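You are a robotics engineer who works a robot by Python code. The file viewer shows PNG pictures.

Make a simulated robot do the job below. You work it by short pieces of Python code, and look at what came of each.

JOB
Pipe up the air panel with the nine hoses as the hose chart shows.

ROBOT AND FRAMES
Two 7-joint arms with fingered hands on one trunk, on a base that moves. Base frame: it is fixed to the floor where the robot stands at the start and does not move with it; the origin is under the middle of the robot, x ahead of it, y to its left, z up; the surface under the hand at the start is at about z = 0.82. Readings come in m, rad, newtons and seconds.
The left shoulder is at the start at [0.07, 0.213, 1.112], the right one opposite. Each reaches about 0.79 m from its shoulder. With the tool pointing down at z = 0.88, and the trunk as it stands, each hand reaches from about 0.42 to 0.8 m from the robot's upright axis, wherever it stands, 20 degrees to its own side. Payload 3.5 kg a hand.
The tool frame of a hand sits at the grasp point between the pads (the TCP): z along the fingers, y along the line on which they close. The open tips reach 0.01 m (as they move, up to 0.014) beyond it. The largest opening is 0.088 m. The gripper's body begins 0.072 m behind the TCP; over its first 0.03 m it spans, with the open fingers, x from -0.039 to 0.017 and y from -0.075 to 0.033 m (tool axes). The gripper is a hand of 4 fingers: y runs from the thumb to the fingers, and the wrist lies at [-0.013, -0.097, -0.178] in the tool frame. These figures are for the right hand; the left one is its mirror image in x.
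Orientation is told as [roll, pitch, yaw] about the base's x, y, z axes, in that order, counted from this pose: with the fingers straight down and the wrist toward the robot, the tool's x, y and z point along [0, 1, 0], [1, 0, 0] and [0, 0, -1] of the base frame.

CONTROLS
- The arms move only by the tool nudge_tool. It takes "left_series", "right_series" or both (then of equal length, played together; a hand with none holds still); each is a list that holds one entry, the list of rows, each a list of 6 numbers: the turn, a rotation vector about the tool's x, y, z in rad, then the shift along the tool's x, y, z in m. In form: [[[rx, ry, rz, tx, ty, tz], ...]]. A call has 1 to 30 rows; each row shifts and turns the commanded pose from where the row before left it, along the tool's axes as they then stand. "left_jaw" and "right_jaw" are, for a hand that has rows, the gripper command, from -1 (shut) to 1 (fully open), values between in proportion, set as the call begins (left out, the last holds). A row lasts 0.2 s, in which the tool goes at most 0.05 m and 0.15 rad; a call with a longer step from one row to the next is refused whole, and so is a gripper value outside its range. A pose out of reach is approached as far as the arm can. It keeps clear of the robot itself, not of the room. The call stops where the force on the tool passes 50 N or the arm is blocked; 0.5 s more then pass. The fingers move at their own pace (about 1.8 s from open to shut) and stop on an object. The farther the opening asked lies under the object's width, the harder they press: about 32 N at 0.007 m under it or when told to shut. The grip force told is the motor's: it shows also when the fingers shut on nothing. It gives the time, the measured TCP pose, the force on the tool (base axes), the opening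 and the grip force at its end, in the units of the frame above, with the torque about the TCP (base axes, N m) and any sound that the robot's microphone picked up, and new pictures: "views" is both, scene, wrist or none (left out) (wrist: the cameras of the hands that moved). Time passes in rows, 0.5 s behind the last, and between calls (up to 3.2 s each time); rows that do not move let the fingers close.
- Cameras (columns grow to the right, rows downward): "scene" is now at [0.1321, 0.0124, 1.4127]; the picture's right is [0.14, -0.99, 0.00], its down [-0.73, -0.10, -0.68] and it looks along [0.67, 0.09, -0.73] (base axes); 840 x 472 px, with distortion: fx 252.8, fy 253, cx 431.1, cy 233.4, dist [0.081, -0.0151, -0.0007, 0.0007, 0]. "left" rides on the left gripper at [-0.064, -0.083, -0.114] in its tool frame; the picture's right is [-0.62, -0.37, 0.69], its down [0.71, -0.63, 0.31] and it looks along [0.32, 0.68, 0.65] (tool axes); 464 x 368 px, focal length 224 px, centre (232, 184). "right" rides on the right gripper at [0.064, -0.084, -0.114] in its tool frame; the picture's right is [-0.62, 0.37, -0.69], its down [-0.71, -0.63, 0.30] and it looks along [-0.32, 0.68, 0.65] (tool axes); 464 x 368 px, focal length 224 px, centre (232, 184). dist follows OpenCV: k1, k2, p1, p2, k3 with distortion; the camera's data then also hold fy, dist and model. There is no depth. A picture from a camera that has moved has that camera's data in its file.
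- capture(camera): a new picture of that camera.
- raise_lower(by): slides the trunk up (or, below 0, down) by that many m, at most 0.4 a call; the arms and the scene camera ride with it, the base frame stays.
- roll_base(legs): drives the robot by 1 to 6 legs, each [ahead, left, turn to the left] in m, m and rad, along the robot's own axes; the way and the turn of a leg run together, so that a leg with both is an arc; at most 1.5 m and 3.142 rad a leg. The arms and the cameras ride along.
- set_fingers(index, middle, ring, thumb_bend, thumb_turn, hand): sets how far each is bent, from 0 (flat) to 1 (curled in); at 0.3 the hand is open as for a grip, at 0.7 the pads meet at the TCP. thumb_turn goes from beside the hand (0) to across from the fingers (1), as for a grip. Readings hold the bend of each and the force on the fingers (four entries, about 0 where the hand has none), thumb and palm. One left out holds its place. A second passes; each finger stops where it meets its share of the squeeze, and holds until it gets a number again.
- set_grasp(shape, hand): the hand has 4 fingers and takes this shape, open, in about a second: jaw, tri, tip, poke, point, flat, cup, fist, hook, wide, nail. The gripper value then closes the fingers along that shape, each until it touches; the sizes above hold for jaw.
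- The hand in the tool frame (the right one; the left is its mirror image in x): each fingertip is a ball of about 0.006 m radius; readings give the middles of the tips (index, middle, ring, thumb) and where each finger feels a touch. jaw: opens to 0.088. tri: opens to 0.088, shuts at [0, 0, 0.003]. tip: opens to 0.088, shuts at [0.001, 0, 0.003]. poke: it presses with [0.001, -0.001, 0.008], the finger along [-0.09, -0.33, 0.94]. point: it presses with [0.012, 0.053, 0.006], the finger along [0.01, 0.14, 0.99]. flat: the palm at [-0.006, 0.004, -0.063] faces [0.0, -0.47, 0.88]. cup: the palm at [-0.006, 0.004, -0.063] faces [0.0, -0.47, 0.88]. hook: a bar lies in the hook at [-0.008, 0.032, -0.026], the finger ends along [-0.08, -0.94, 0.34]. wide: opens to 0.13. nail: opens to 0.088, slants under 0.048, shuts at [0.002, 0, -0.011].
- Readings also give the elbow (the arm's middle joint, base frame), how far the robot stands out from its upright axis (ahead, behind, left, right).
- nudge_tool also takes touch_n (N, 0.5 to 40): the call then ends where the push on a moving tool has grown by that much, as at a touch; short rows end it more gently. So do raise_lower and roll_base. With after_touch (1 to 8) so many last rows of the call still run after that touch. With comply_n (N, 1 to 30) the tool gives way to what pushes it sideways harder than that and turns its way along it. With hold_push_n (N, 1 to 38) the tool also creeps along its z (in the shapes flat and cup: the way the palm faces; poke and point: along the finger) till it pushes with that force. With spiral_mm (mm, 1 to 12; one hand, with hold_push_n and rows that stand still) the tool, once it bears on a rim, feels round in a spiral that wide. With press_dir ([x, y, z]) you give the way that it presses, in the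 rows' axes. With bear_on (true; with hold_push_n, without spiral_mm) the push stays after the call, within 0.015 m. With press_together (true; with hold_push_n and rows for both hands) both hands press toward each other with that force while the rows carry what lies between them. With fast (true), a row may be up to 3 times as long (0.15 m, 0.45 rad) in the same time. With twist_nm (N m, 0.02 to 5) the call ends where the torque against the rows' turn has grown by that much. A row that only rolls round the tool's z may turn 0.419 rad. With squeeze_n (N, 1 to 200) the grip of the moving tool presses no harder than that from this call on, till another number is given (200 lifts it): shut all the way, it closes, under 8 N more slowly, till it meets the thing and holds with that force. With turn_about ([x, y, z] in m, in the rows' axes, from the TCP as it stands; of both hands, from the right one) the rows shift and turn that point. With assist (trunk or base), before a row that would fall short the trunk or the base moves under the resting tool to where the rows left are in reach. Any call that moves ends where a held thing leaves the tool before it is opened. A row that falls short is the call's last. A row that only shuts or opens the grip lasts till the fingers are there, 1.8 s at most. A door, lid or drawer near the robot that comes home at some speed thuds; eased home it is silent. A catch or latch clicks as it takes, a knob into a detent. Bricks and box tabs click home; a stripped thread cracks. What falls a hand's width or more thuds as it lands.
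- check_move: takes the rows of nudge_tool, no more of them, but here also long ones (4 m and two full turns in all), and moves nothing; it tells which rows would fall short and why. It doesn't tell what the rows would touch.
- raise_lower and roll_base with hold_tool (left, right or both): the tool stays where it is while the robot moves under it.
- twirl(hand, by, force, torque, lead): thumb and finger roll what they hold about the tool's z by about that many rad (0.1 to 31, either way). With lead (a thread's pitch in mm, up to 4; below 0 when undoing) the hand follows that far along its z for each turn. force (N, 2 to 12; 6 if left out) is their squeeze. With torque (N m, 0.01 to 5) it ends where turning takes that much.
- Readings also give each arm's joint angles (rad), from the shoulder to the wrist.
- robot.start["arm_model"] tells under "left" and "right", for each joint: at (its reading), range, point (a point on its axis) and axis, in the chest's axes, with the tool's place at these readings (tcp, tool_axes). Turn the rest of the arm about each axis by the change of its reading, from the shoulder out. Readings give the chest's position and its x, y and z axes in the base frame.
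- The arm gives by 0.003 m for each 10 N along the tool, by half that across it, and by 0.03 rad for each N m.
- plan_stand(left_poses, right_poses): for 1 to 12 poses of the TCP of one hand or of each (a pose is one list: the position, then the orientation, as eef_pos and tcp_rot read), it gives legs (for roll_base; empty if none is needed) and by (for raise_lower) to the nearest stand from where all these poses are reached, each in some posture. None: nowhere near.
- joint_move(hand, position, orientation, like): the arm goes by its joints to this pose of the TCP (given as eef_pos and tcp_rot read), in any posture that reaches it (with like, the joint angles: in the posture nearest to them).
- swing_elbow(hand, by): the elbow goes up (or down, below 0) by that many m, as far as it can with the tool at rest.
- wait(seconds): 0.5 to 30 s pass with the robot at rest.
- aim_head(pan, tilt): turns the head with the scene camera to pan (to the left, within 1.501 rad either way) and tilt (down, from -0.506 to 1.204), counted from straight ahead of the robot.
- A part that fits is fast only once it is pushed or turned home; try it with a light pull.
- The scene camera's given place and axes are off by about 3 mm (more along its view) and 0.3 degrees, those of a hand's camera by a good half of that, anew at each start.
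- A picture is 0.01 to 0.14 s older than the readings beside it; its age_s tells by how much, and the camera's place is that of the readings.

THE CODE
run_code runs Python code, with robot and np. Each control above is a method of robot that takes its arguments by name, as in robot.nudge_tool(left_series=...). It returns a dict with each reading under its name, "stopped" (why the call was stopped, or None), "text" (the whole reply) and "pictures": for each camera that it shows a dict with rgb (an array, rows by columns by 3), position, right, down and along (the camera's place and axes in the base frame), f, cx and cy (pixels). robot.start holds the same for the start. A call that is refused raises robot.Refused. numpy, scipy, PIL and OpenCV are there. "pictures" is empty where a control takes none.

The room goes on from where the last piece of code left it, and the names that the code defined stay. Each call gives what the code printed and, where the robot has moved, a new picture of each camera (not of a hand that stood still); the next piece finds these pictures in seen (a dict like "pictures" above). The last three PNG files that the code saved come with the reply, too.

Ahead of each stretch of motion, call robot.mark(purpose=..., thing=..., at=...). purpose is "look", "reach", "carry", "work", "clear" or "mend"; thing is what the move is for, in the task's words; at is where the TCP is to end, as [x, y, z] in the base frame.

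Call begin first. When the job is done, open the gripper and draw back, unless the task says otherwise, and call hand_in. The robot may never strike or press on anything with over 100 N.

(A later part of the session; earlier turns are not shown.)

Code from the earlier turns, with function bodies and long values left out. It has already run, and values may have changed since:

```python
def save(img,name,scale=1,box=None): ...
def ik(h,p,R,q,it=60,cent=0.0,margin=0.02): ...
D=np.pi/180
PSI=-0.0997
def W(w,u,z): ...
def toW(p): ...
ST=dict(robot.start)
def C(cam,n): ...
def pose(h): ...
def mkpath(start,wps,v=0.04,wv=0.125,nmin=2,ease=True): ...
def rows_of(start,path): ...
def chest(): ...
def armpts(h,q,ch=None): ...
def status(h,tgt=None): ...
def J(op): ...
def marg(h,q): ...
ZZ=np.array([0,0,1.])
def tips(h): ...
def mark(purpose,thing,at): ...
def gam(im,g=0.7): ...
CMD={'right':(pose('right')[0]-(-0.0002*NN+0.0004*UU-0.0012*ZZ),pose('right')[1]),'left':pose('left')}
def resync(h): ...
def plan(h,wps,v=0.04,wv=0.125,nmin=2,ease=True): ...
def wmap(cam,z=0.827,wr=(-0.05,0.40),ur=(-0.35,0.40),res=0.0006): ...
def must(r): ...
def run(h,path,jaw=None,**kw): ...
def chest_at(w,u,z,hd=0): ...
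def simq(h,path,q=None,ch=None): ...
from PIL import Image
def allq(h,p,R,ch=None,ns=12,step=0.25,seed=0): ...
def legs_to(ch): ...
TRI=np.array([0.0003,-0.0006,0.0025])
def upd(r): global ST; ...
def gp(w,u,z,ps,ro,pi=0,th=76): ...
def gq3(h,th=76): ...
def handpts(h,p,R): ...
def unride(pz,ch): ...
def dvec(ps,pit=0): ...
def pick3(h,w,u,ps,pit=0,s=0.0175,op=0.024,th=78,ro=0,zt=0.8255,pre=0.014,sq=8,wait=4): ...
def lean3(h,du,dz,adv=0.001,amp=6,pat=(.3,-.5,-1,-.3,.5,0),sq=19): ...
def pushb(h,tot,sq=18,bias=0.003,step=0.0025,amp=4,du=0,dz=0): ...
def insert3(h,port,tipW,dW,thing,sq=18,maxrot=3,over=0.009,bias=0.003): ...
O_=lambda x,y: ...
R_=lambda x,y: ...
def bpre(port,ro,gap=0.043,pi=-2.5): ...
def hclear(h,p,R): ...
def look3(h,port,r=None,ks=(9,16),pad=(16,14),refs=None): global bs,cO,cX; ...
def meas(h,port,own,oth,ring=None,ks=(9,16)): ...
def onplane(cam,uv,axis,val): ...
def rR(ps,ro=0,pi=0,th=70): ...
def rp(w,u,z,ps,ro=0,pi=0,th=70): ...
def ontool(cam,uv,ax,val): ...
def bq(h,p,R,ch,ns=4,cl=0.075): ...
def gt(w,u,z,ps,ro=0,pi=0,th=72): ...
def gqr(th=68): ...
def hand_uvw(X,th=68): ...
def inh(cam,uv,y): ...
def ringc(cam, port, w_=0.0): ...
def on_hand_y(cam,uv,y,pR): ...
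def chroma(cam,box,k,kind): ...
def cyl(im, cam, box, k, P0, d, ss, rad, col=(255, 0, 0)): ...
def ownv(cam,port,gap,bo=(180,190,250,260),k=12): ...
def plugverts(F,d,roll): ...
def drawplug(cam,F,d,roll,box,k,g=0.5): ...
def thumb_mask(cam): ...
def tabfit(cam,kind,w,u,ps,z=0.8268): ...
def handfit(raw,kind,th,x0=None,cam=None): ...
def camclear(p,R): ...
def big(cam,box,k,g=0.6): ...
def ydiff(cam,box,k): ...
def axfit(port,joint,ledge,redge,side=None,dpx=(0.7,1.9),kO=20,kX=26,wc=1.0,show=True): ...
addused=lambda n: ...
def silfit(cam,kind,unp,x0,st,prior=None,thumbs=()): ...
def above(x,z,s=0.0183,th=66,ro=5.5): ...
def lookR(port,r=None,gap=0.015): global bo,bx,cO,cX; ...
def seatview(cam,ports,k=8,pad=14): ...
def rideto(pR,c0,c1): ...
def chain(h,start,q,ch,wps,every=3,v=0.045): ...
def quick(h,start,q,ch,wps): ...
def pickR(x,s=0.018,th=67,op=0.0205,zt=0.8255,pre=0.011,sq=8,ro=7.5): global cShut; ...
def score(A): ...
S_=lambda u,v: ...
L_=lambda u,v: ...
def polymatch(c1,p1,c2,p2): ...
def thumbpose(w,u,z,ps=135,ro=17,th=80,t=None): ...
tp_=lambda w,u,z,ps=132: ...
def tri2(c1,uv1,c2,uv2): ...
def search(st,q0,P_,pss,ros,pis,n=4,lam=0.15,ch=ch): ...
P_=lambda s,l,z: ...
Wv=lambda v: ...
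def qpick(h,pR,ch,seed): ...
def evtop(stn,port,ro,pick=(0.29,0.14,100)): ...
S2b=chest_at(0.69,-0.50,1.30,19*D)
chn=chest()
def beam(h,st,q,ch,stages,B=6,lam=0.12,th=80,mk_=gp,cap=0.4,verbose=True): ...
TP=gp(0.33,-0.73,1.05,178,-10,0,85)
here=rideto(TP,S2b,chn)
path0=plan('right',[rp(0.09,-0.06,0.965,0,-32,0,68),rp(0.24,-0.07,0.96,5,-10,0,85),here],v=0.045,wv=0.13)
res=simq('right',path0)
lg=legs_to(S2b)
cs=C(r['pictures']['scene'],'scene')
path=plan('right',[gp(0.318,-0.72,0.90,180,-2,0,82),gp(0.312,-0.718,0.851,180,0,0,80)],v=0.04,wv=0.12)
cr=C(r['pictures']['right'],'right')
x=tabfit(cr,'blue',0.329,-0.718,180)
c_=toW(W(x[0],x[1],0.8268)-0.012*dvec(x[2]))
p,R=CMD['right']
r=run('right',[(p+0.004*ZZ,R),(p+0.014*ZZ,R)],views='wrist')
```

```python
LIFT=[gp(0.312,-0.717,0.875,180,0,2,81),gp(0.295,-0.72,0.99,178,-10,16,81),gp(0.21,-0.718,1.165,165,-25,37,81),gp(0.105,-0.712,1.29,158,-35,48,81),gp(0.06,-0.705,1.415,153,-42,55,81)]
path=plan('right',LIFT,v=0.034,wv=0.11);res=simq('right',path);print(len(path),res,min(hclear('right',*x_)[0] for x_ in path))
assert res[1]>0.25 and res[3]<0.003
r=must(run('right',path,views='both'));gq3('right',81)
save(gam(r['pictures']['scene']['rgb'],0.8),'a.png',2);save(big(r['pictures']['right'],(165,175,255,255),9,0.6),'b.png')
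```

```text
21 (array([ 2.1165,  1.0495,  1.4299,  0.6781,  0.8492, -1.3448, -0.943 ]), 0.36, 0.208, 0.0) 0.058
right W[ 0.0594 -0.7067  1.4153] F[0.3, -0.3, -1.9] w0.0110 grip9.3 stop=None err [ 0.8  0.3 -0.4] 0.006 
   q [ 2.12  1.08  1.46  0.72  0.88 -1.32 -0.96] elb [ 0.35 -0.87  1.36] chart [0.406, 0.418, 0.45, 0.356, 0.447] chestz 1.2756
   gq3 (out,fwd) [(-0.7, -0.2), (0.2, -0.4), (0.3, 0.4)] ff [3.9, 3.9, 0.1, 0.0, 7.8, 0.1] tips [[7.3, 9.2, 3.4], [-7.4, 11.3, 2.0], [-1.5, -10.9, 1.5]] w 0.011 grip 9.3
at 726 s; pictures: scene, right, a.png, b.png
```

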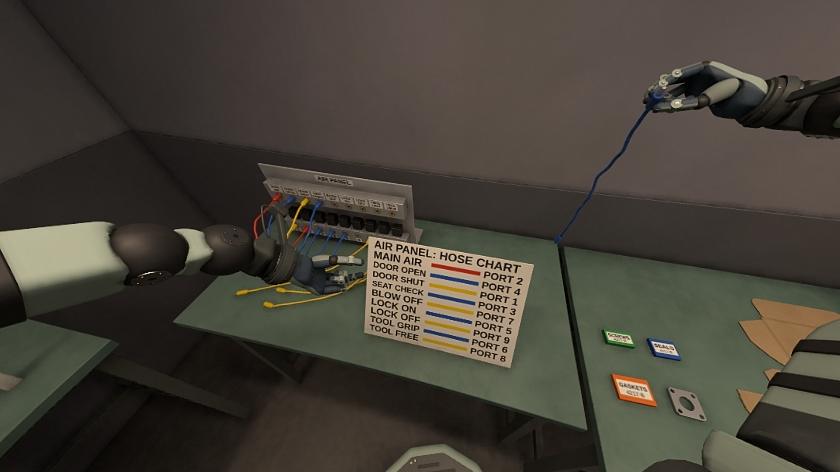

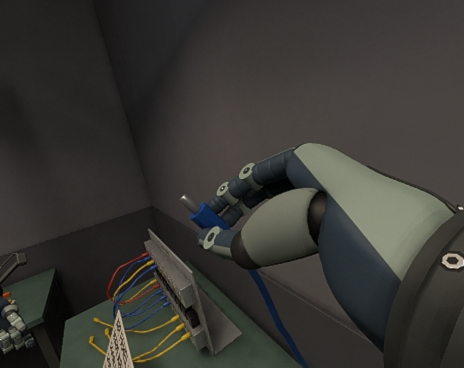

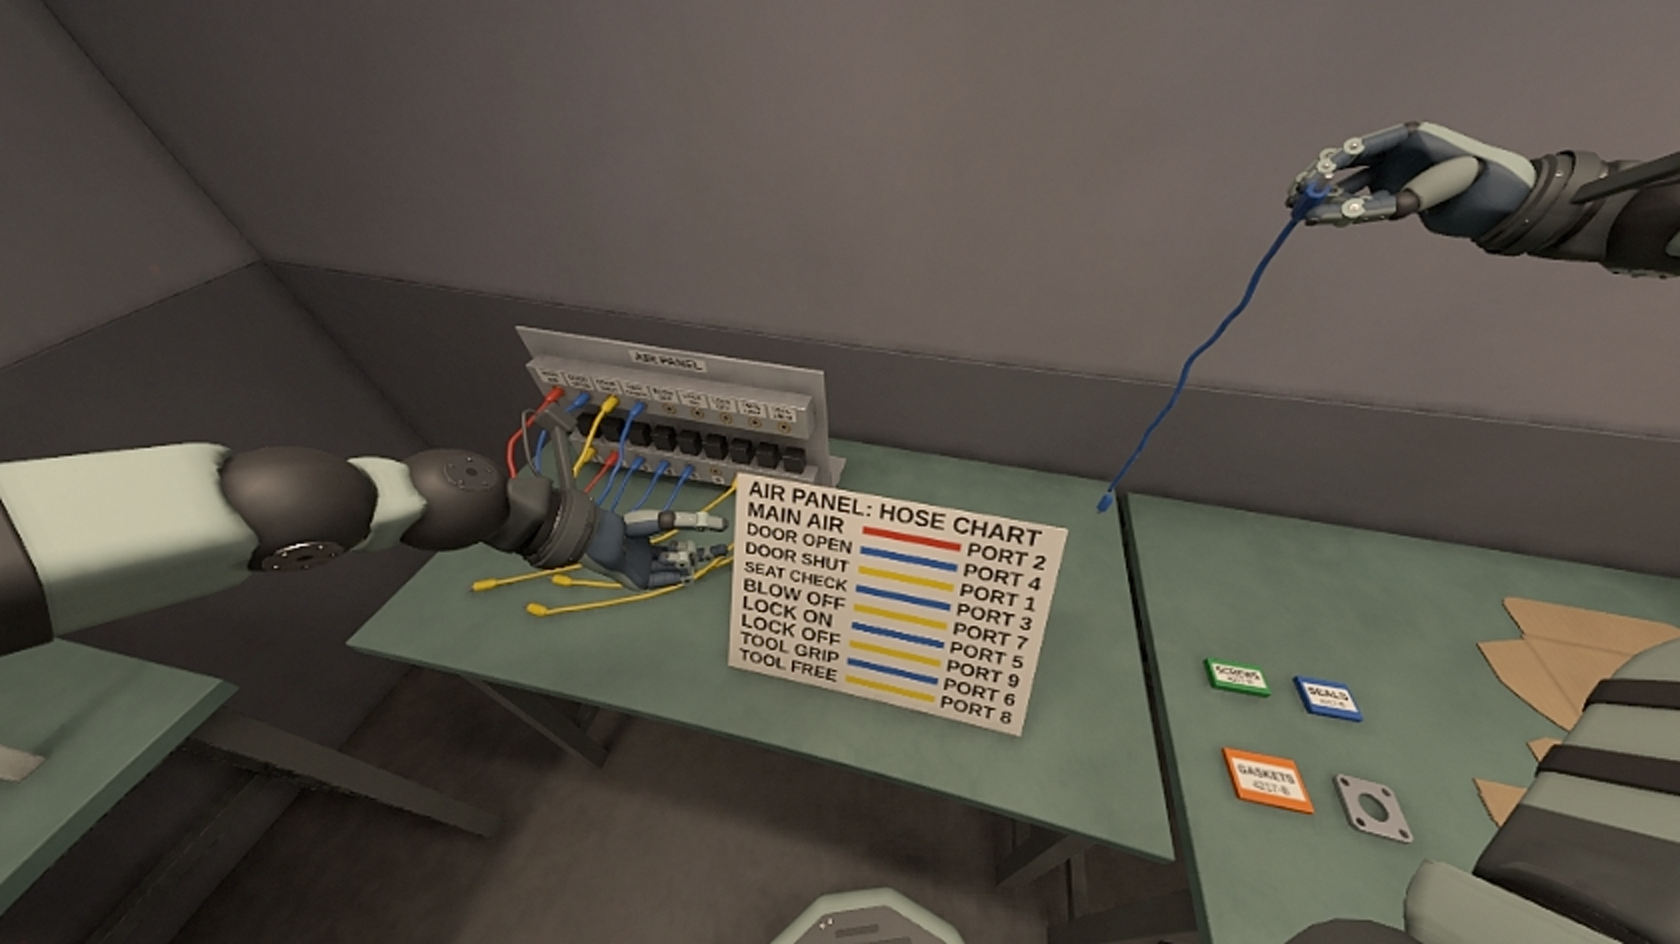

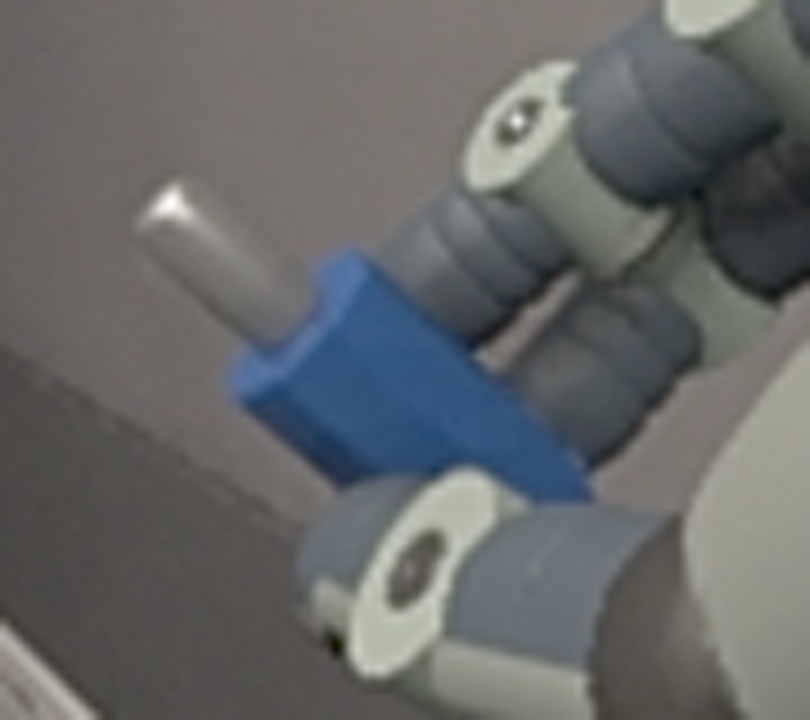

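```python
S4=chest_at(0.692,0.095,1.276,19*D);lg=legs_to(S4);print(lg)
mark('carry','blue hose to the panel',rideto(pose('right'),chest(),S4)[0])
r=upd(robot.roll_base(legs=lg));print(r['stopped'],toW(chest()[0]),(ST['robot x, y, heading'][2]-PSI)/D);resync('right');resync('left');status('right');gq3('right',81)
cs=C(r['pictures']['scene'],'scene');save(gam(cs['rgb'],0.8),'a.png',2);Image.fromarray(wmap(cs,wr=(-0.05,0.42),ur=(-0.30,0.40),res=0.0006)).save('c.png')
```

```text
[[0.19562951341064558, 0.563890451193615, 0.0024887815229094824]]
None [0.6919 0.0879 1.2752] 20.03645184984591
right W[ 0.0568 -0.1047  1.415 ] F[0.2, -0.3, -1.3] w0.0085 grip9.2 stop=None 
   q [ 2.12  1.08  1.46  0.72  0.88 -1.32 -0.96] elb [ 0.34 -0.27  1.36] chart [0.329, 0.325, 0.344, 0.344, 0.39] chestz 1.2752
   gq3 (out,fwd) [(-0.3, -0.5), (0.7, 0.1), (0.5, 0.2)] ff [4.7, 3.2, 0.1, 0.0, 7.8, 0.0] tips [[7.3, 9.2, 3.4], [-7.1, 10.6, 2.7], [-0.4, -11.2, 2.5]] w 0.0085 grip 9.2
at 730 s; pictures: scene, right, left, a.png, c.png
```

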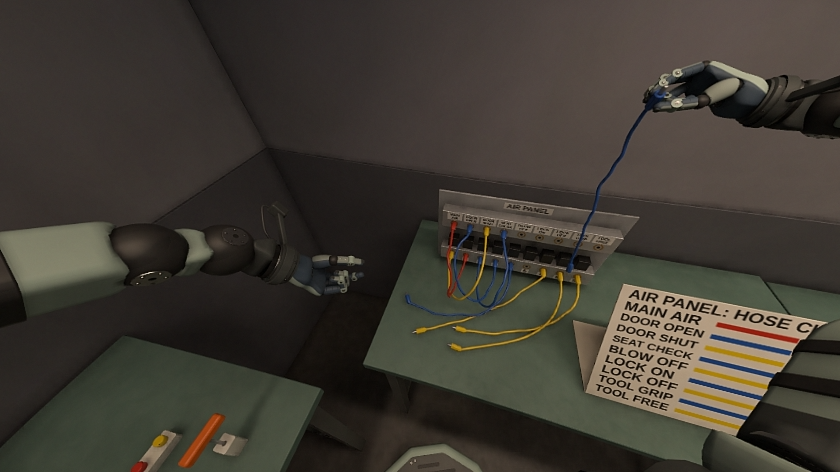

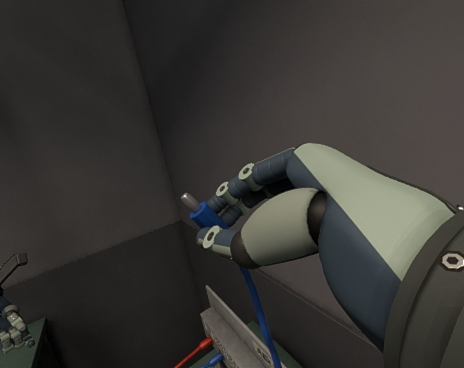

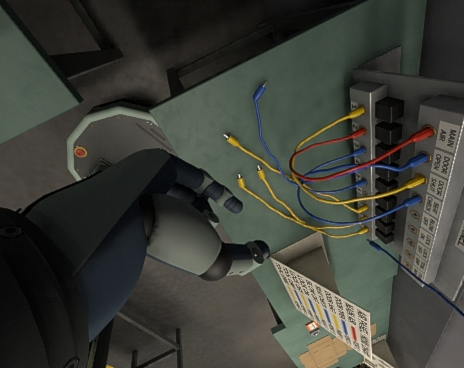

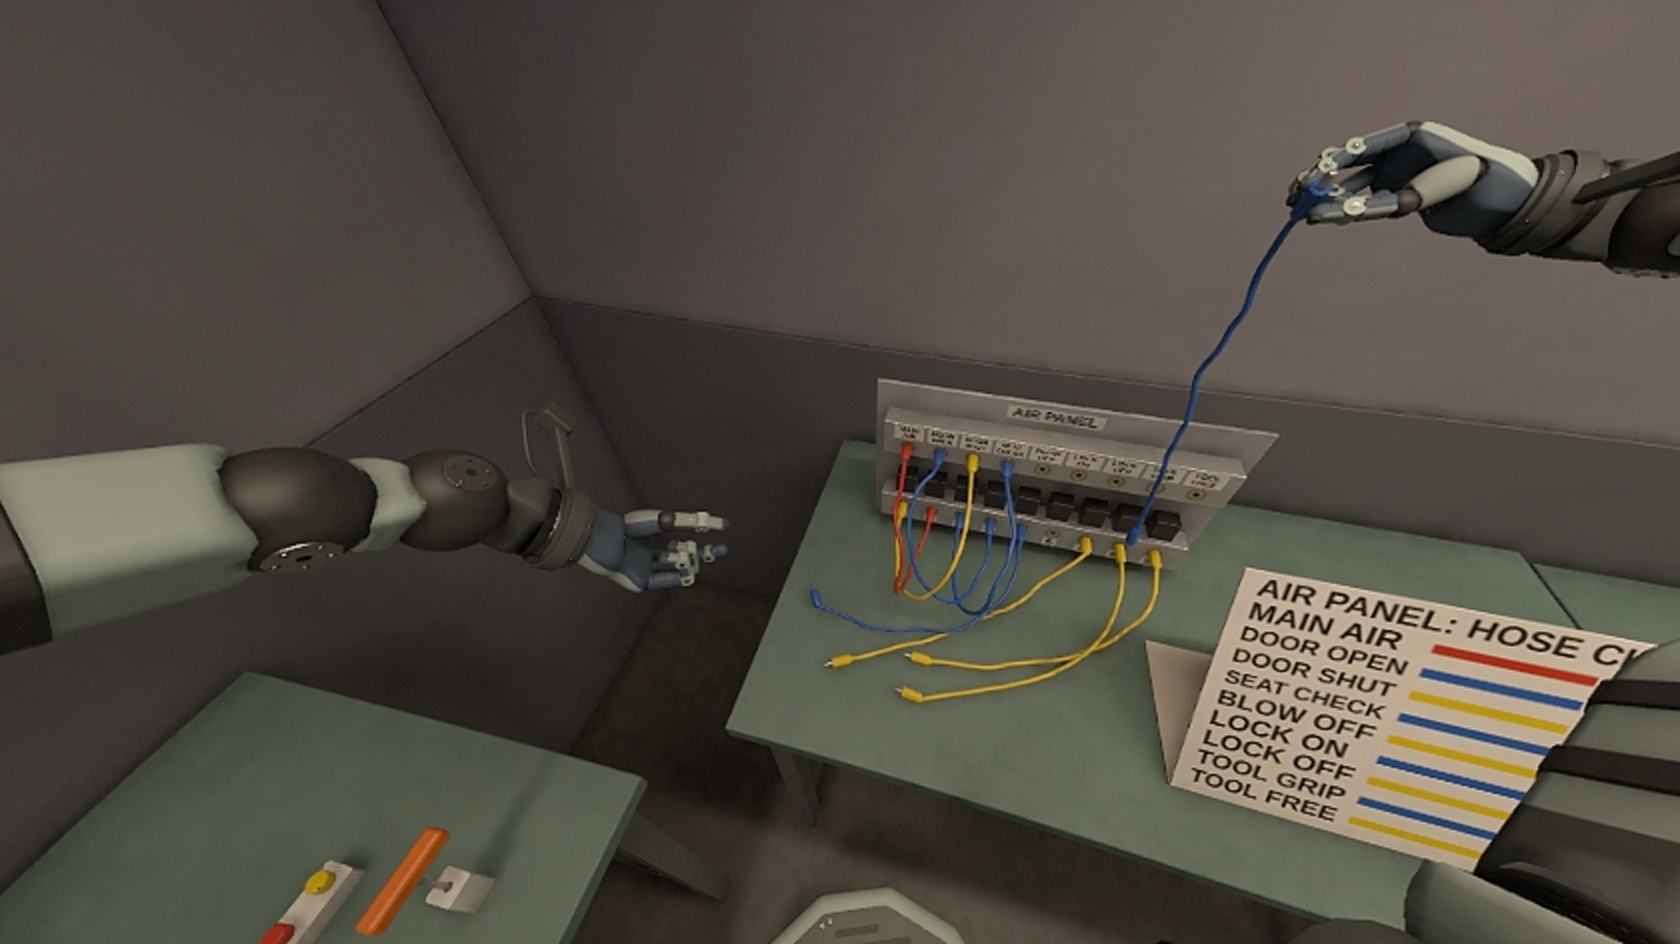

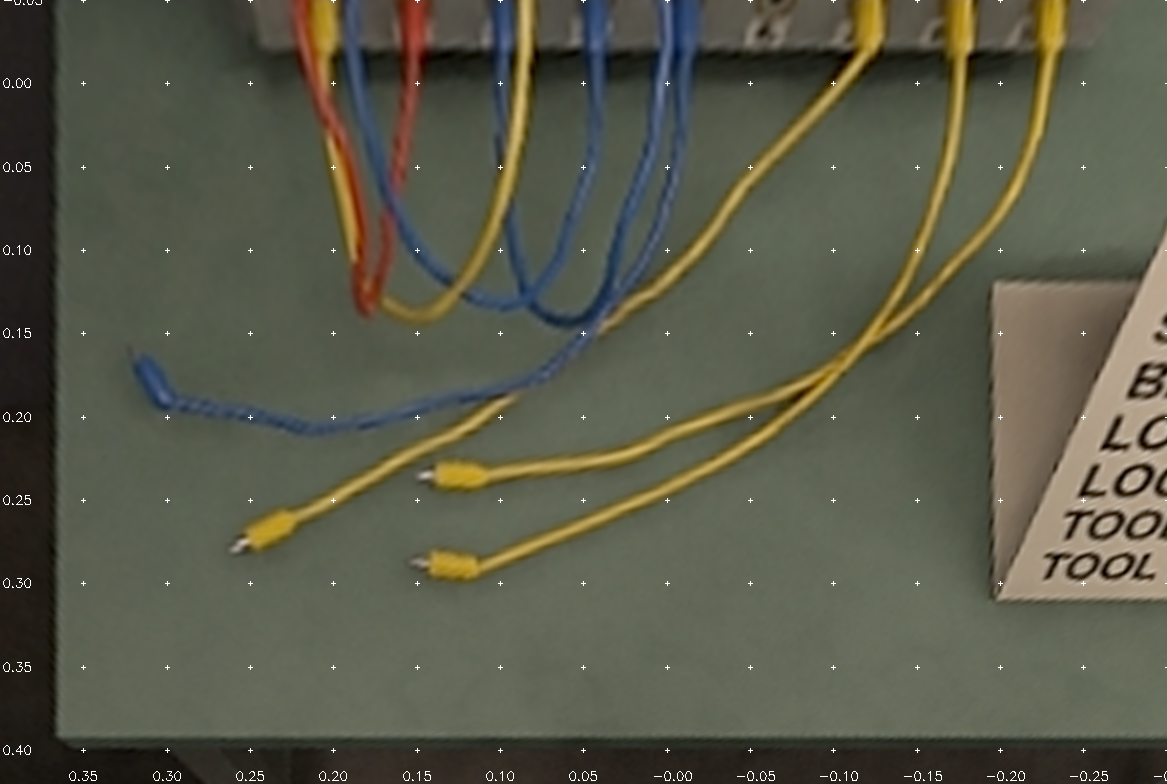

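```python
ch=chest();st=CMD['right'];q0=np.array(ST['right_joint angles'])
bY=beam('right',st,q0,ch,[((0.303,-0.135,1.30),(150,165,180),(-35,-20),(55,68)),((0.315,0.09,1.21),(145,160,175),(-25,-10,5),(50,62)),((0.338,0.268,1.035),(135,150,165),(-15,0),(25,40)),((0.345,0.32,0.835),(110,122,135),(0,),(0,))],th=81)
A=bY[5];f_=lambda a,b,t:tuple(np.array(a[3:])*(1-t)+np.array(b[3:])*t)
s0=(0,0,0,153,-42,55)
LAY=[gp(0.19,-0.125,1.385,*f_(s0,A[0],0.55),81),gp(0.295,-0.14,1.325,*f_(s0,A[0],0.95),81)]
LAY2=[gp(0.304,-0.13,1.289,*A[0][3:],81),gp(0.308,-0.035,1.272,*f_(A[0],A[1],0.45),81),gp(*A[1],81),gp(0.328,0.20,1.125,*f_(A[1],A[2],0.55),81),gp(*A[2],81),gp(0.344,0.308,0.935,*f_(A[2],A[3],0.55),81),gp(*A[3],81)]
p1=plan('right',LAY,v=0.022,wv=0.1);p2=mkpath(p1[-1],LAY2,v=0.026,wv=0.1);res=simq('right',p1+p2);print(len(p1),len(p2),res)
pl=handpts('left',*pose('left'));print('hands',min(np.min(np.linalg.norm(handpts('right',*x_)[:,None]-pl[None],axis=2)) for x_ in p2),'chart',min(hclear('right',*x_)[0] for x_ in p1+p2))
```

```text
margin 0.40 rot 2.19 [(0.303, -0.135, 1.3, 165, -35, 55), (0.315, 0.09, 1.21, 160, 5, 62), (0.338, 0.268, 1.035, 165, 0, 40), (0.345, 0.32, 0.835, 135, 0, 0)] [ 1.05  0.19  1.37  1.62  0.54  0.86 -1.06]
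13 31 (array([ 1.3077,  0.0694,  1.0553,  1.6183,  0.4998,  0.7546, -0.7003]), 0.39, 0.22, 0.0)
hands 0.07802195241642365 chart 0.207
at 730 s; pictures: none, as the robot has not moved
```

```python
mark('carry','blue hose: lay it on the bench before the panel',p2[-1][0])
r=must(run('right',p1+[p1[-1]]*2,views='scene'));gq3('right',81);cA=C(r['pictures']['scene'],'scene')
g_=ST['right_finger forces'];assert g_[4]>4
r=must(run('right',plan('right',LAY2,v=0.026,wv=0.1),views='both'));gq3('right',81)
cs=C(r['pictures']['scene'],'scene');save(big(cA,(350,150,680,420),3.5,0.8),'a.png');save(big(cs,(330,170,660,420),3.5,0.8),'b.png');Image.fromarray(wmap(cs,wr=(-0.05,0.42),ur=(-0.30,0.40),res=0.0006)).save('c.png')
```

```text
right W[ 0.2915 -0.141   1.3268] F[-1.0, 0.3, 0.1] w0.0106 grip9.1 stop=None err [-1.5  0.5  1. ] 0.007 
   q [ 1.95  1.88  1.72  1.8   0.81 -1.34 -0.78] elb [ 0.51 -0.38  1.26] chart [0.395, 0.325, 0.277, 0.277, 0.349] chestz 1.2734
   gq3 (out,fwd) [(0.5, 0.5), (0.4, 0.2), (-0.6, -0.4)] ff [5.1, 3.5, 0.0, 0.0, 8.7, 0.1] tips [[6.0, 11.6, 2.9], [-7.1, 10.6, 2.7], [0.0, -10.6, 2.5]] w 0.0106 grip 9.1
right W[0.3397 0.321  0.8352] F[0.3, 0.1, -0.4] w0.0079 grip8.9 stop=None err [-4.4  1.  -2.2] 0.005 
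   q [ 1.31  0.08  1.04  1.62  0.48  0.76 -0.71] elb [0.29 0.01 1.19] chart [0.271, 0.271, 0.423, 0.449, 0.521] chestz 1.2772
   gq3 (out,fwd) [(-0.1, -1.1), (-0.3, 0.2), (-0.5, -0.6)] ff [4.5, 3.5, 0.0, 0.0, 8.0, 0.0] tips [[6.8, 10.2, 3.4], [-7.1, 10.6, 2.7], [0.7, -10.8, 2.9]] w 0.0079 grip 8.9
at 742 s; pictures: scene, right, a.png, b.png, c.png
```

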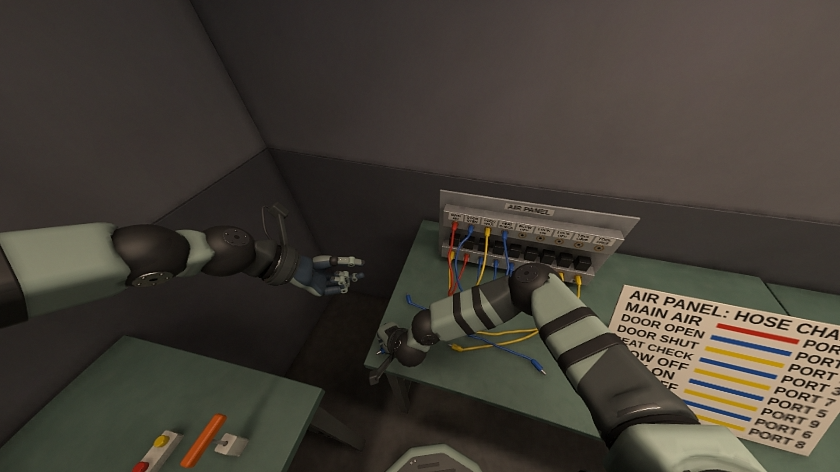

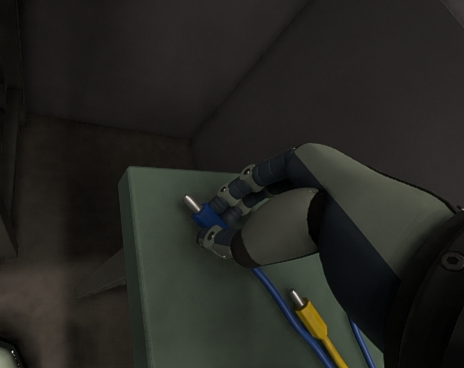

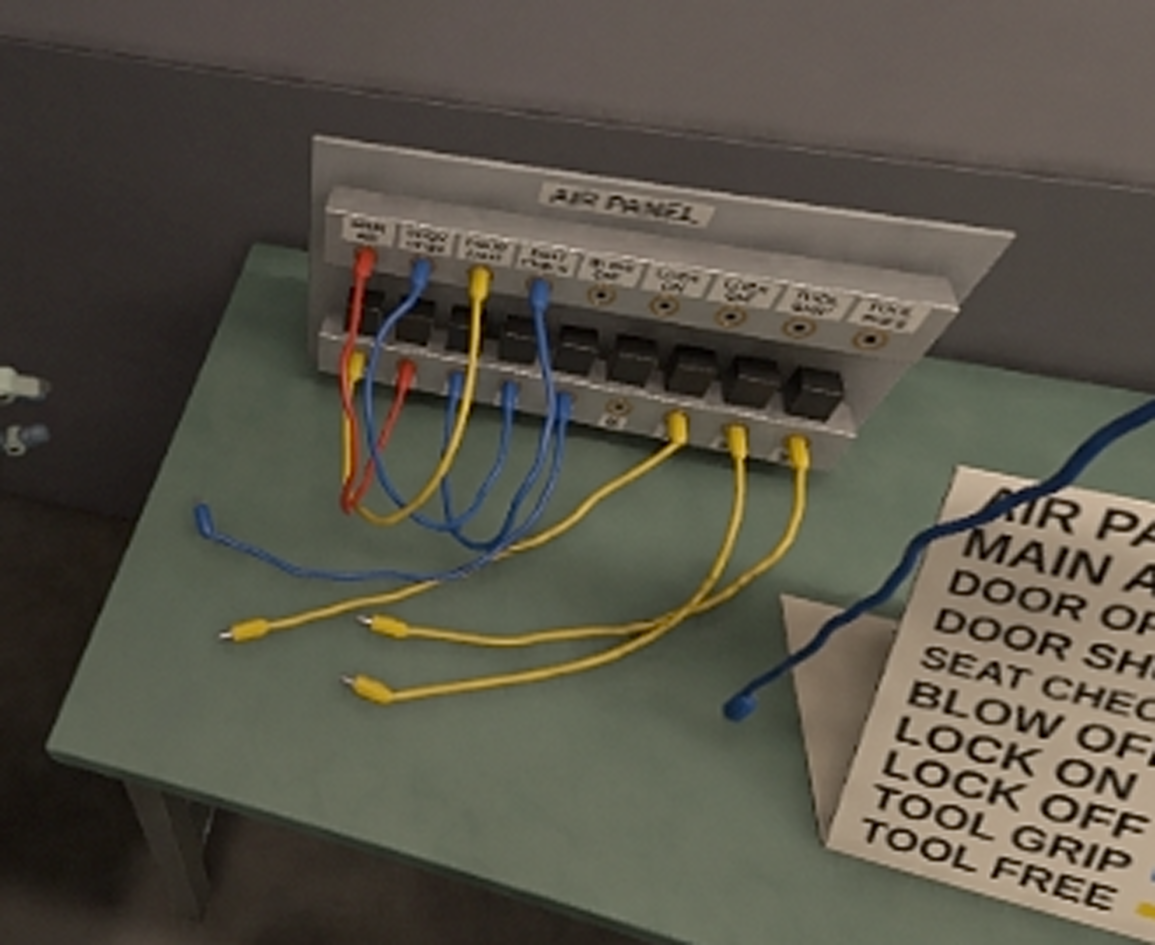

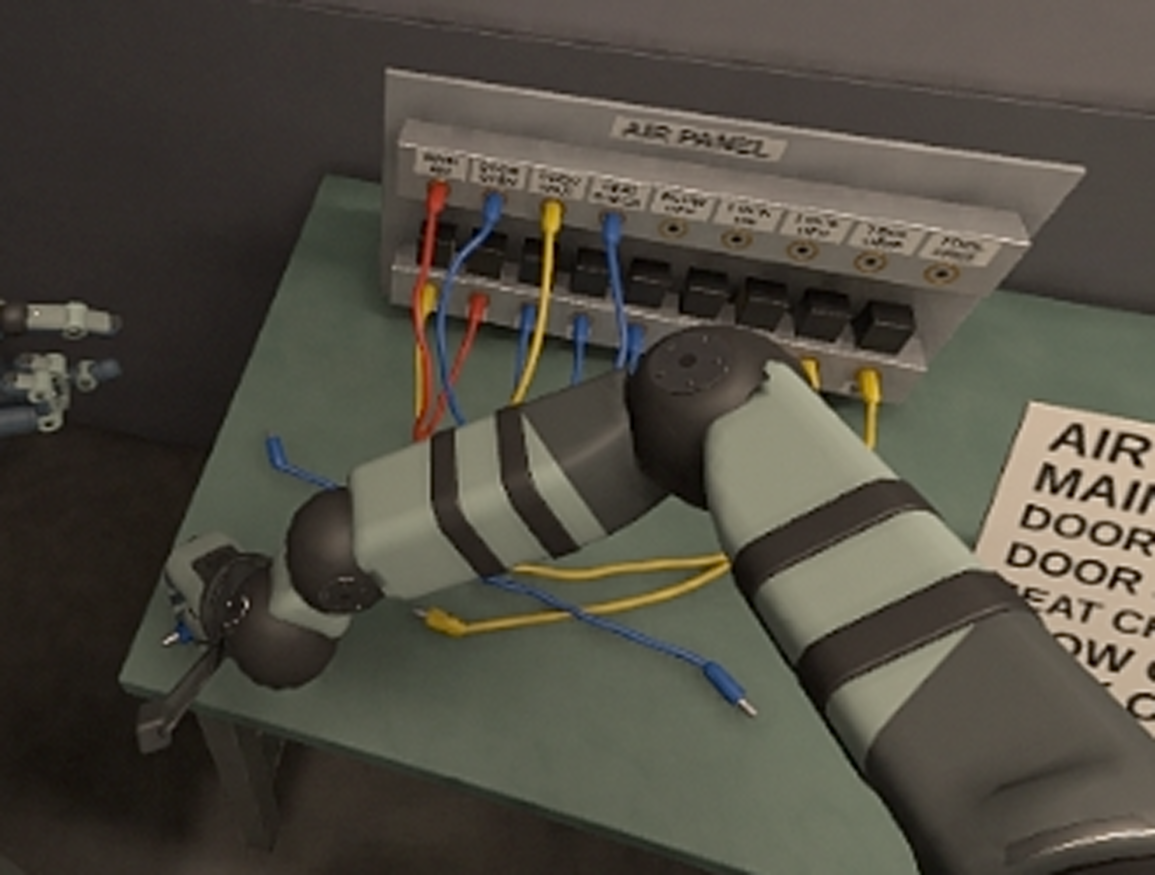

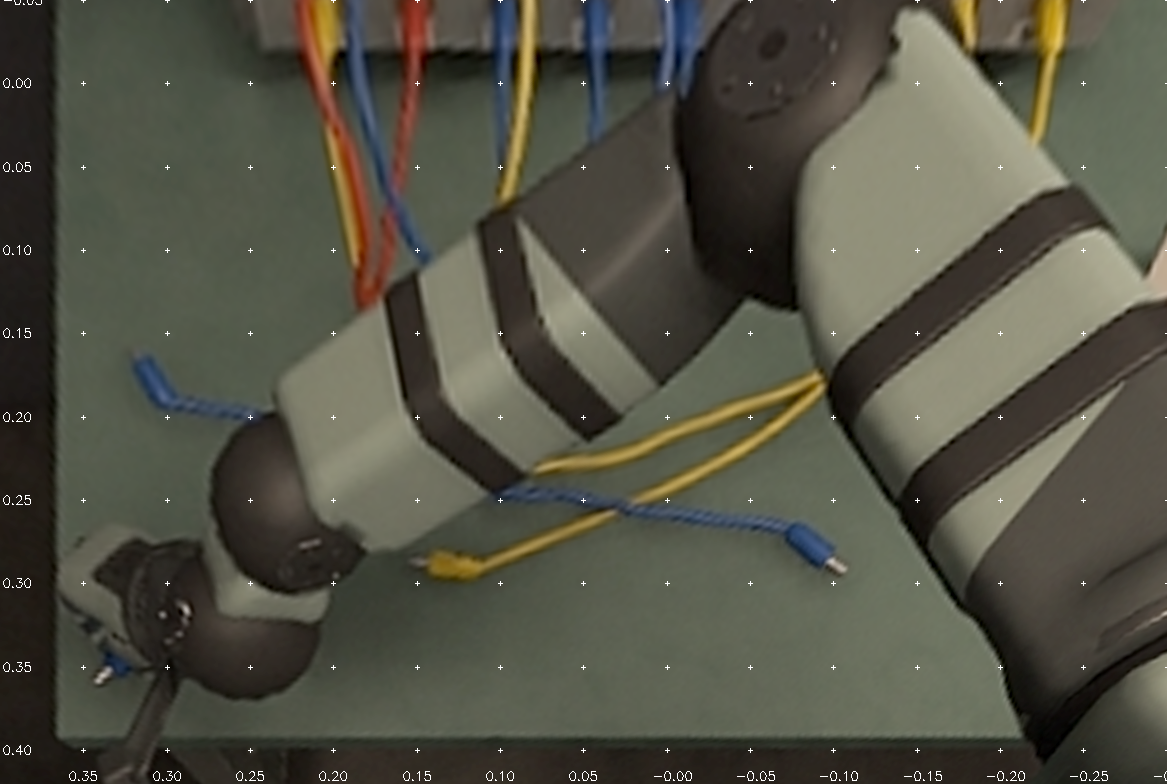

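```python
ch=chest();st=CMD['right'];q0=np.array(ST['right_joint angles'])
for ps in (-128,-115,-100):
    pR=above([0.286,-0.096,ps],0.8265,th=67,ro=7.5);qs=allq('right',*pR,ch,ns=8,step=0.2);qs.sort(key=lambda x:-marg('right',x))
    print(ps,[(round(float(marg('right',x)),2),np.round(x,1).tolist()) for x in qs[:3]],hclear('right',*pR))
    for mid in [rp(0.32,0.12,0.92,-80,5,0,82),rp(0.29,0.10,0.92,-90,-10,0,82)]:
        path=mkpath(st,[gp(0.34,0.30,0.88,130,0,0,81),mid,above([0.286,-0.096,ps],0.86,th=67,ro=7.5),pR],v=0.04,wv=0.12);res=simq('right',path);print('    follow',np.round(res[0],2),res[1:])
        e2,q3,m,_=quick('right',pR,res[0],ch,[rp(0.26,-0.09,0.87,ps+10,0,0,67),rp(0.19,-0.09,0.92,-55,-10,0,66),rp(0.10,-0.06,0.905,-15,-22,0,65),rp(0.048,-0.047,0.892,0,-25,0,65)]);print('       carry',round(m,2),np.round(q3,2))
```

```text
-128 [(0.29, [1.5, -0.1, 0.3, 1.8, 1.2, 0.1, 1.2]), (0.21, [1.6, -0.2, 0.2, 1.8, 1.1, 0.1, 1.3]), (0.18, [1.5, 0.0, 0.4, 1.8, 1.3, 0.2, 1.2])] (0.078, 0.223)
    follow [1.5  0.01 0.4  1.78 1.3  0.22 1.2 ] (0.02, 0.256, 0.0)
       carry 0.28 [ 1.89  0.39  0.    1.42 -0.14 -0.11 -1.81]
    follow [1.46 0.1  0.51 1.76 1.41 0.28 1.16] (0.02, 0.255, 0.0)
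       carry 0.16 [ 1.88  0.5   0.17  1.42  0.02 -0.11 -1.94]
-115 [(0.23, [1.5, -0.2, 0.2, 1.9, 1.2, 0.3, 1.3]), (0.19, [1.5, -0.1, 0.3, 1.9, 1.3, 0.4, 1.2]), (0.12, [1.5, -0.3, 0.1, 1.9, 1.0, 0.3, 1.3])] (0.085, 0.234)
    follow [ 1.49 -0.04  0.35  1.89  1.32  0.4   1.21] (0.02, 0.255, 0.0)
       carry 0.3 [ 1.89  0.36 -0.04  1.41 -0.18 -0.1  -1.77]
    follow [1.45 0.04 0.44 1.87 1.42 0.45 1.18] (0.02, 0.255, 0.0)
       carry 0.2 [ 1.88  0.46  0.11  1.42 -0.04 -0.11 -1.89]
-100 [(0.24, [0.7, 1.0, 1.5, 2.1, -0.1, 1.8, -1.3]), (0.24, [0.6, 1.0, 1.6, 2.1, 0.1, 1.8, -1.3]), (0.24, [0.7, 1.0, 1.3, 2.1, -0.2, 1.8, -1.4])] (0.093, 0.243)
    follow [ 1.44 -0.11  0.26  1.99  1.35  0.61  1.25] (0.02, 0.249, 0.0)
       carry 0.28 [ 1.88  0.29 -0.15  1.41 -0.29 -0.09 -1.68]
    follow [ 1.42 -0.04  0.33  1.98  1.43  0.65  1.22] (0.02, 0.249, 0.0)
       carry 0.28 [ 1.89  0.36 -0.04  1.41 -0.18 -0.1  -1.77]
at 742 s; pictures: none, as the robot has not moved
```

```python
p,R=CMD['right'];st=(p+0.03*ZZ,R);xB=[0.286,-0.096,-128];PB=above(xB,0.8265,th=67,ro=7.5);cB=toW(PB[0]+PB[1]@TRI);print(cB)
best=[]
for P1 in [(0.27,0.15,0.91),(0.32,0.15,0.91),(0.30,0.12,0.88)]:
  for ps in (-60,-80,-100,-120):
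    for ro in (0,15,30):
      for th in (70,85):
        wps=[rp(*P1,ps,ro,0,th),above(xB,0.875,th=67,ro=9),above(xB,0.853,th=67,ro=7.5)]
        e_,q_,m,rot=quick('right',st,q0,ch,wps);best.append((round(float(m),2),P1,ps,ro,th,round(float(rot),2),np.round(q_,2).tolist()))
best.sort(key=lambda x:-x[0]);[print(b) for b in best[:6]]
bC=beam('right',PB,np.array(best[0][-1]),ch,[((0.245,-0.085,0.88),(-120,-100),(-10,0,10),(0,)),((0.18,-0.085,0.92),(-80,-60,-40),(-20,-5,10),(0,10)),((0.10,-0.06,0.905),(-25,-10),(-25,-15),(0,)),((0.048,-0.047,0.892),(0,),(-20,-28),(0,))],th=66,mk_=rp)
```

```text
[ 0.2747 -0.0816  0.8265]
(0.01, (0.32, 0.15, 0.91), -60, 0, 85, 1.63, [1.56, 0.09, 0.49, 1.87, 1.41, 0.24, 1.2])
(0.0, (0.27, 0.15, 0.91), -60, 0, 70, 1.79, [1.56, 0.08, 0.48, 1.87, 1.39, 0.23, 1.2])
(0.0, (0.27, 0.15, 0.91), -60, 0, 85, 1.63, [1.55, 0.1, 0.5, 1.87, 1.42, 0.24, 1.2])
(-0.0, (0.32, 0.15, 0.91), -60, 0, 70, 1.79, [1.58, 0.03, 0.43, 1.88, 1.34, 0.2, 1.22])
(-0.01, (0.27, 0.15, 0.91), -80, 0, 85, 1.61, [1.55, 0.1, 0.51, 1.87, 1.42, 0.24, 1.2])
(-0.01, (0.3, 0.12, 0.88), -60, 0, 85, 1.63, [1.55, 0.1, 0.51, 1.87, 1.43, 0.25, 1.2])
margin 0.20 rot 2.46 [(0.245, -0.085, 0.88, -120, -10, 0), (0.18, -0.085, 0.92, -80, -20, 0), (0.1, -0.06, 0.905, -25, -25, 0), (0.048, -0.047, 0.892, 0, -28, 0)] [ 1.87  0.46  0.18  1.4   0.08 -0.13 -1.92]
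at 742 s; pictures: none, as the robot has not moved
```

```python
o,Rc=ch;qs_,e,_=ik('right',Rc.T@(st[0]+0.02*ZZ-o),Rc.T@st[1],q0,40)
PH=above(xB,0.88,th=67,ro=7.5);qs=allq('right',*PH,ch,ns=8,step=0.1);qs.sort(key=lambda x:-marg('right',x));qH=qs[0];print(np.round(qH,2),marg('right',qH))
for t in np.linspace(0,1,9):
    q=qs_*(1-t)+qH*t;p_,R_,pts,cam=armpts('right',q,ch);Hp=toW(handpts('right',p_,R_));print(round(t,2),np.round(toW(p_),3),'hand min w,z',np.round(Hp[:,0].min(),3),np.round(Hp[:,2].min(),3),'elb',np.round(toW(pts[3]),2),round(marg('right',q),2))
wps=[(st[0],st[1]),rp(0.32,0.15,0.91,-70,0,0,85),above(xB,0.875,th=67,ro=9),above(xB,0.853,th=67,ro=7.5),PB]
path=plan('right',wps,v=0.045,wv=0.13);print(len(path));chk=robot.check_move(right_series=[rows_of(CMD['right'],path)]);print(chk['text'][:900])
```

```text
[ 1.73 -0.12  0.28  2.    1.13  0.09  1.3 ] 0.27698200365009024
0.0 [0.34  0.321 0.885] hand min w,z 0.278 0.885 elb [0.28 0.01 1.21] 0.51
0.12 [0.361 0.285 0.86 ] hand min w,z 0.29 0.856 elb [0.28 0.01 1.22] 0.48
0.25 [0.372 0.242 0.838] hand min w,z 0.295 0.832 elb [0.28 0.02 1.23] 0.45
0.38 [0.373 0.193 0.823] hand min w,z 0.294 0.814 elb [0.29 0.03 1.24] 0.42
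0.5 [0.365 0.139 0.815] hand min w,z 0.288 0.805 elb [0.29 0.03 1.25] 0.4
0.62 [0.35  0.084 0.816] hand min w,z 0.279 0.807 elb [0.29 0.04 1.26] 0.37
0.75 [0.328 0.027 0.827] hand min w,z 0.261 0.82 elb [0.29 0.05 1.27] 0.34
0.88 [ 0.302 -0.028  0.849] hand min w,z 0.24 0.847 elb [0.29 0.05 1.29] 0.31
1.0 [ 0.274 -0.081  0.882] hand min w,z 0.223 0.879 elb [0.3  0.06 1.3 ] 0.28
16
every row is in reach
right fingertips at the last pose, as now bent (base frame): [[0.504, 0.26, 0.825], [0.495, 0.25, 0.83], [0.486, 0.272, 0.887], [0.484, 0.27, 0.825]]
at 742 s; pictures: scene
```

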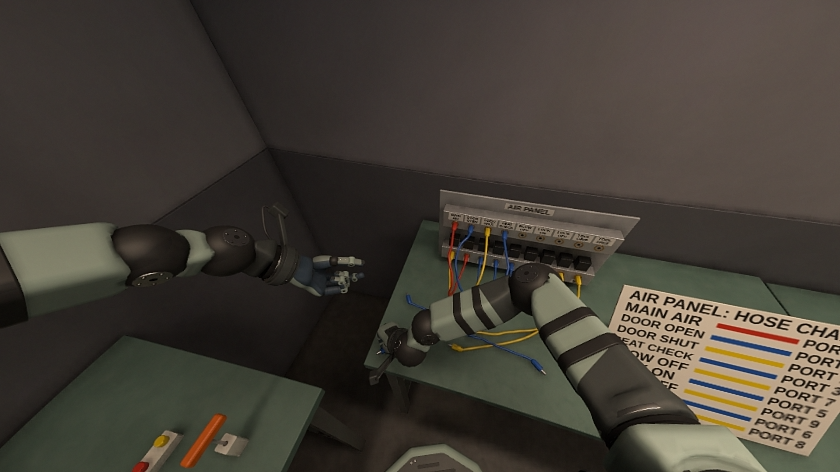

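```python
p,R=CMD['right'];mark('carry','blue hose: lay it on the bench before the panel',p-0.004*ZZ)
r=run('right',[(p-0.003*ZZ,R),(p-0.0055*ZZ,R)],touch_n=3.5);print(np.round(toW(tips('right'))[[0,1,3]],4).tolist())
p,R=CMD['right'];mark('clear','blue hose plug',p+0.03*ZZ)
must(run('right',[(p,R),(p+0.001*ZZ,R),(p+0.003*ZZ,R),(p+0.012*ZZ,R),(p+0.03*ZZ,R)],jaw=J(0.024)))
wps=[]
for t,z,w in ((0.22,0.895,0.345),(0.5,0.905,0.335),(0.78,0.89,0.305)):
    p_,R_,_,_=armpts('right',qs_*(1-t)+qH*t,ch);wps.append((W(w,toW(p_)[1],z),R_))
wps.append(above(xB,0.853,th=67,ro=7.5))
path=plan('right',wps,v=0.042,wv=0.13);res=simq('right',path);print(len(path),res,min(hclear('right',*x_)[0] for x_ in path),min(toW(handpts('right',*x_))[:,2].min() for x_ in path))
assert res[1]>0.1 and res[3]<0.003
mark('reach','blue hose plug for port 6',PB[0])
r=must(run('right',path,jaw=J(0.0215),views='both'));cr=C(r['pictures']['right'],'right')
x=tabfit(cr,'blue',0.286,-0.096,-128)
cs=C(r['pictures']['scene'],'scene');Image.fromarray(wmap(cs,wr=(-0.05,0.42),ur=(-0.30,0.40),res=0.0006)).save('c.png')
```

```text
right W[0.3416 0.3211 0.8313] F[-0.2, -0.3, 1.9] w0.0080 grip8.3 stop=stopped in row 2 (right hand): the force on the tool changed by as much as was asked; the commanded pose now lies on the row's line, as far along as the tool got err [1.9 0.2 1.6] 0.002 
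   q [ 1.31  0.07  1.03  1.61  0.47  0.75 -0.71] elb [0.3  0.01 1.18] chart [0.272, 0.272, 0.423, 0.449, 0.521] chestz 1.2771
[[0.3392, 0.3325, 0.8284], [0.3295, 0.324, 0.8276], [0.3501, 0.3143, 0.8285]]
right W[0.3412 0.3205 0.8624] F[0.5, 0.5, 0.1] w0.0228 grip0.1 stop=None err [-0.5 -0.7  1.1] 0.002 
   q [ 1.36  0.09  1.09  1.7   0.59  0.76 -0.63] elb [0.29 0.01 1.2 ] chart [0.273, 0.273, 0.432, 0.455, 0.527] chestz 1.2771
15 (array([1.5393, 0.1161, 0.5294, 1.8629, 1.4461, 0.2582, 1.1907]), 0.02, 0.245, 0.0) 0.078 0.8522129519377493
Traceback (most recent call last):
  File "code387", line 10, in <module>
    assert res[1]>0.1 and res[3]<0.003
           ^^^^^^^^^^^^^^^^^^^^^^^^^^^
AssertionError
at 746 s; pictures: scene, right
```

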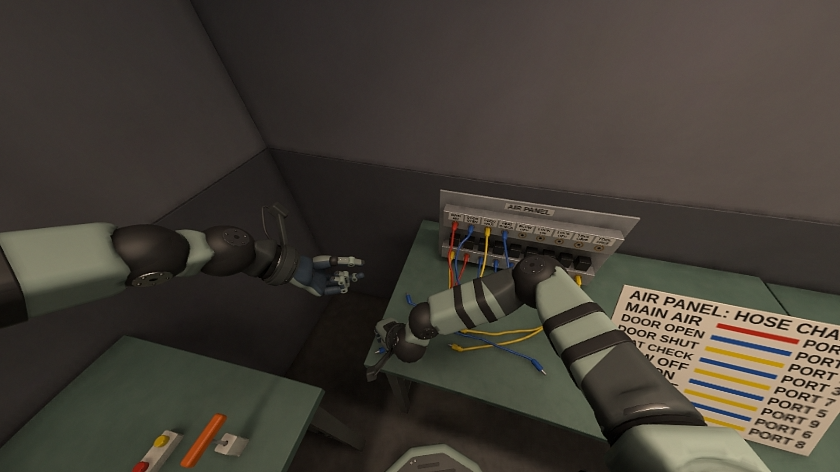

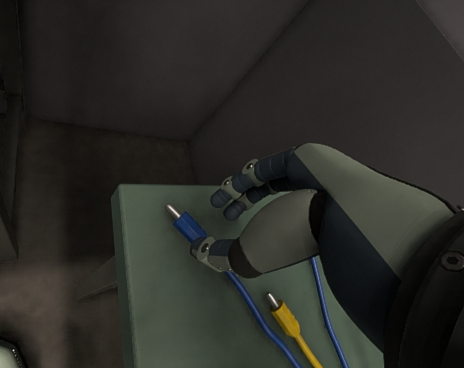

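```python
chk=robot.check_move(right_series=[rows_of(CMD['right'],path)]);print(chk['text'][:200]);assert 'every row is in reach' in chk['text']
mark('reach','blue hose plug for port 6',PB[0])
r=must(run('right',path,jaw=J(0.0215),views='both'));cr=C(r['pictures']['right'],'right')
x=tabfit(cr,'blue',0.286,-0.096,-128)
cs=C(r['pictures']['scene'],'scene');Image.fromarray(wmap(cs,wr=(-0.05,0.42),ur=(-0.30,0.40),res=0.0006)).save('c.png')
```

```text
every row is in reach
right fingertips at the last pose, as now bent (base frame): [[0.511, 0.254, 0.852], [0.501, 0.245, 0.859], [0.485, 0.271, 0.906], [0.48, 0.275, 0.851]]
right W[ 0.2739 -0.0829  0.8574] F[0.0, -0.2, 1.1] w0.0230 grip0.0 stop=None err [-0.2 -1.7  1.9] 0.005 
   q [ 1.61 -0.03  0.35  1.91  1.23  0.17  1.25] elb [0.28 0.03 1.27] chart [0.322, 0.313, 0.26, 0.114, 0.255] chestz 1.2797
front face [   0.2844   -0.0982 -127.8578   -0.8827] cost 18.6
at 750 s; pictures: scene, right, a.png, c.png
```

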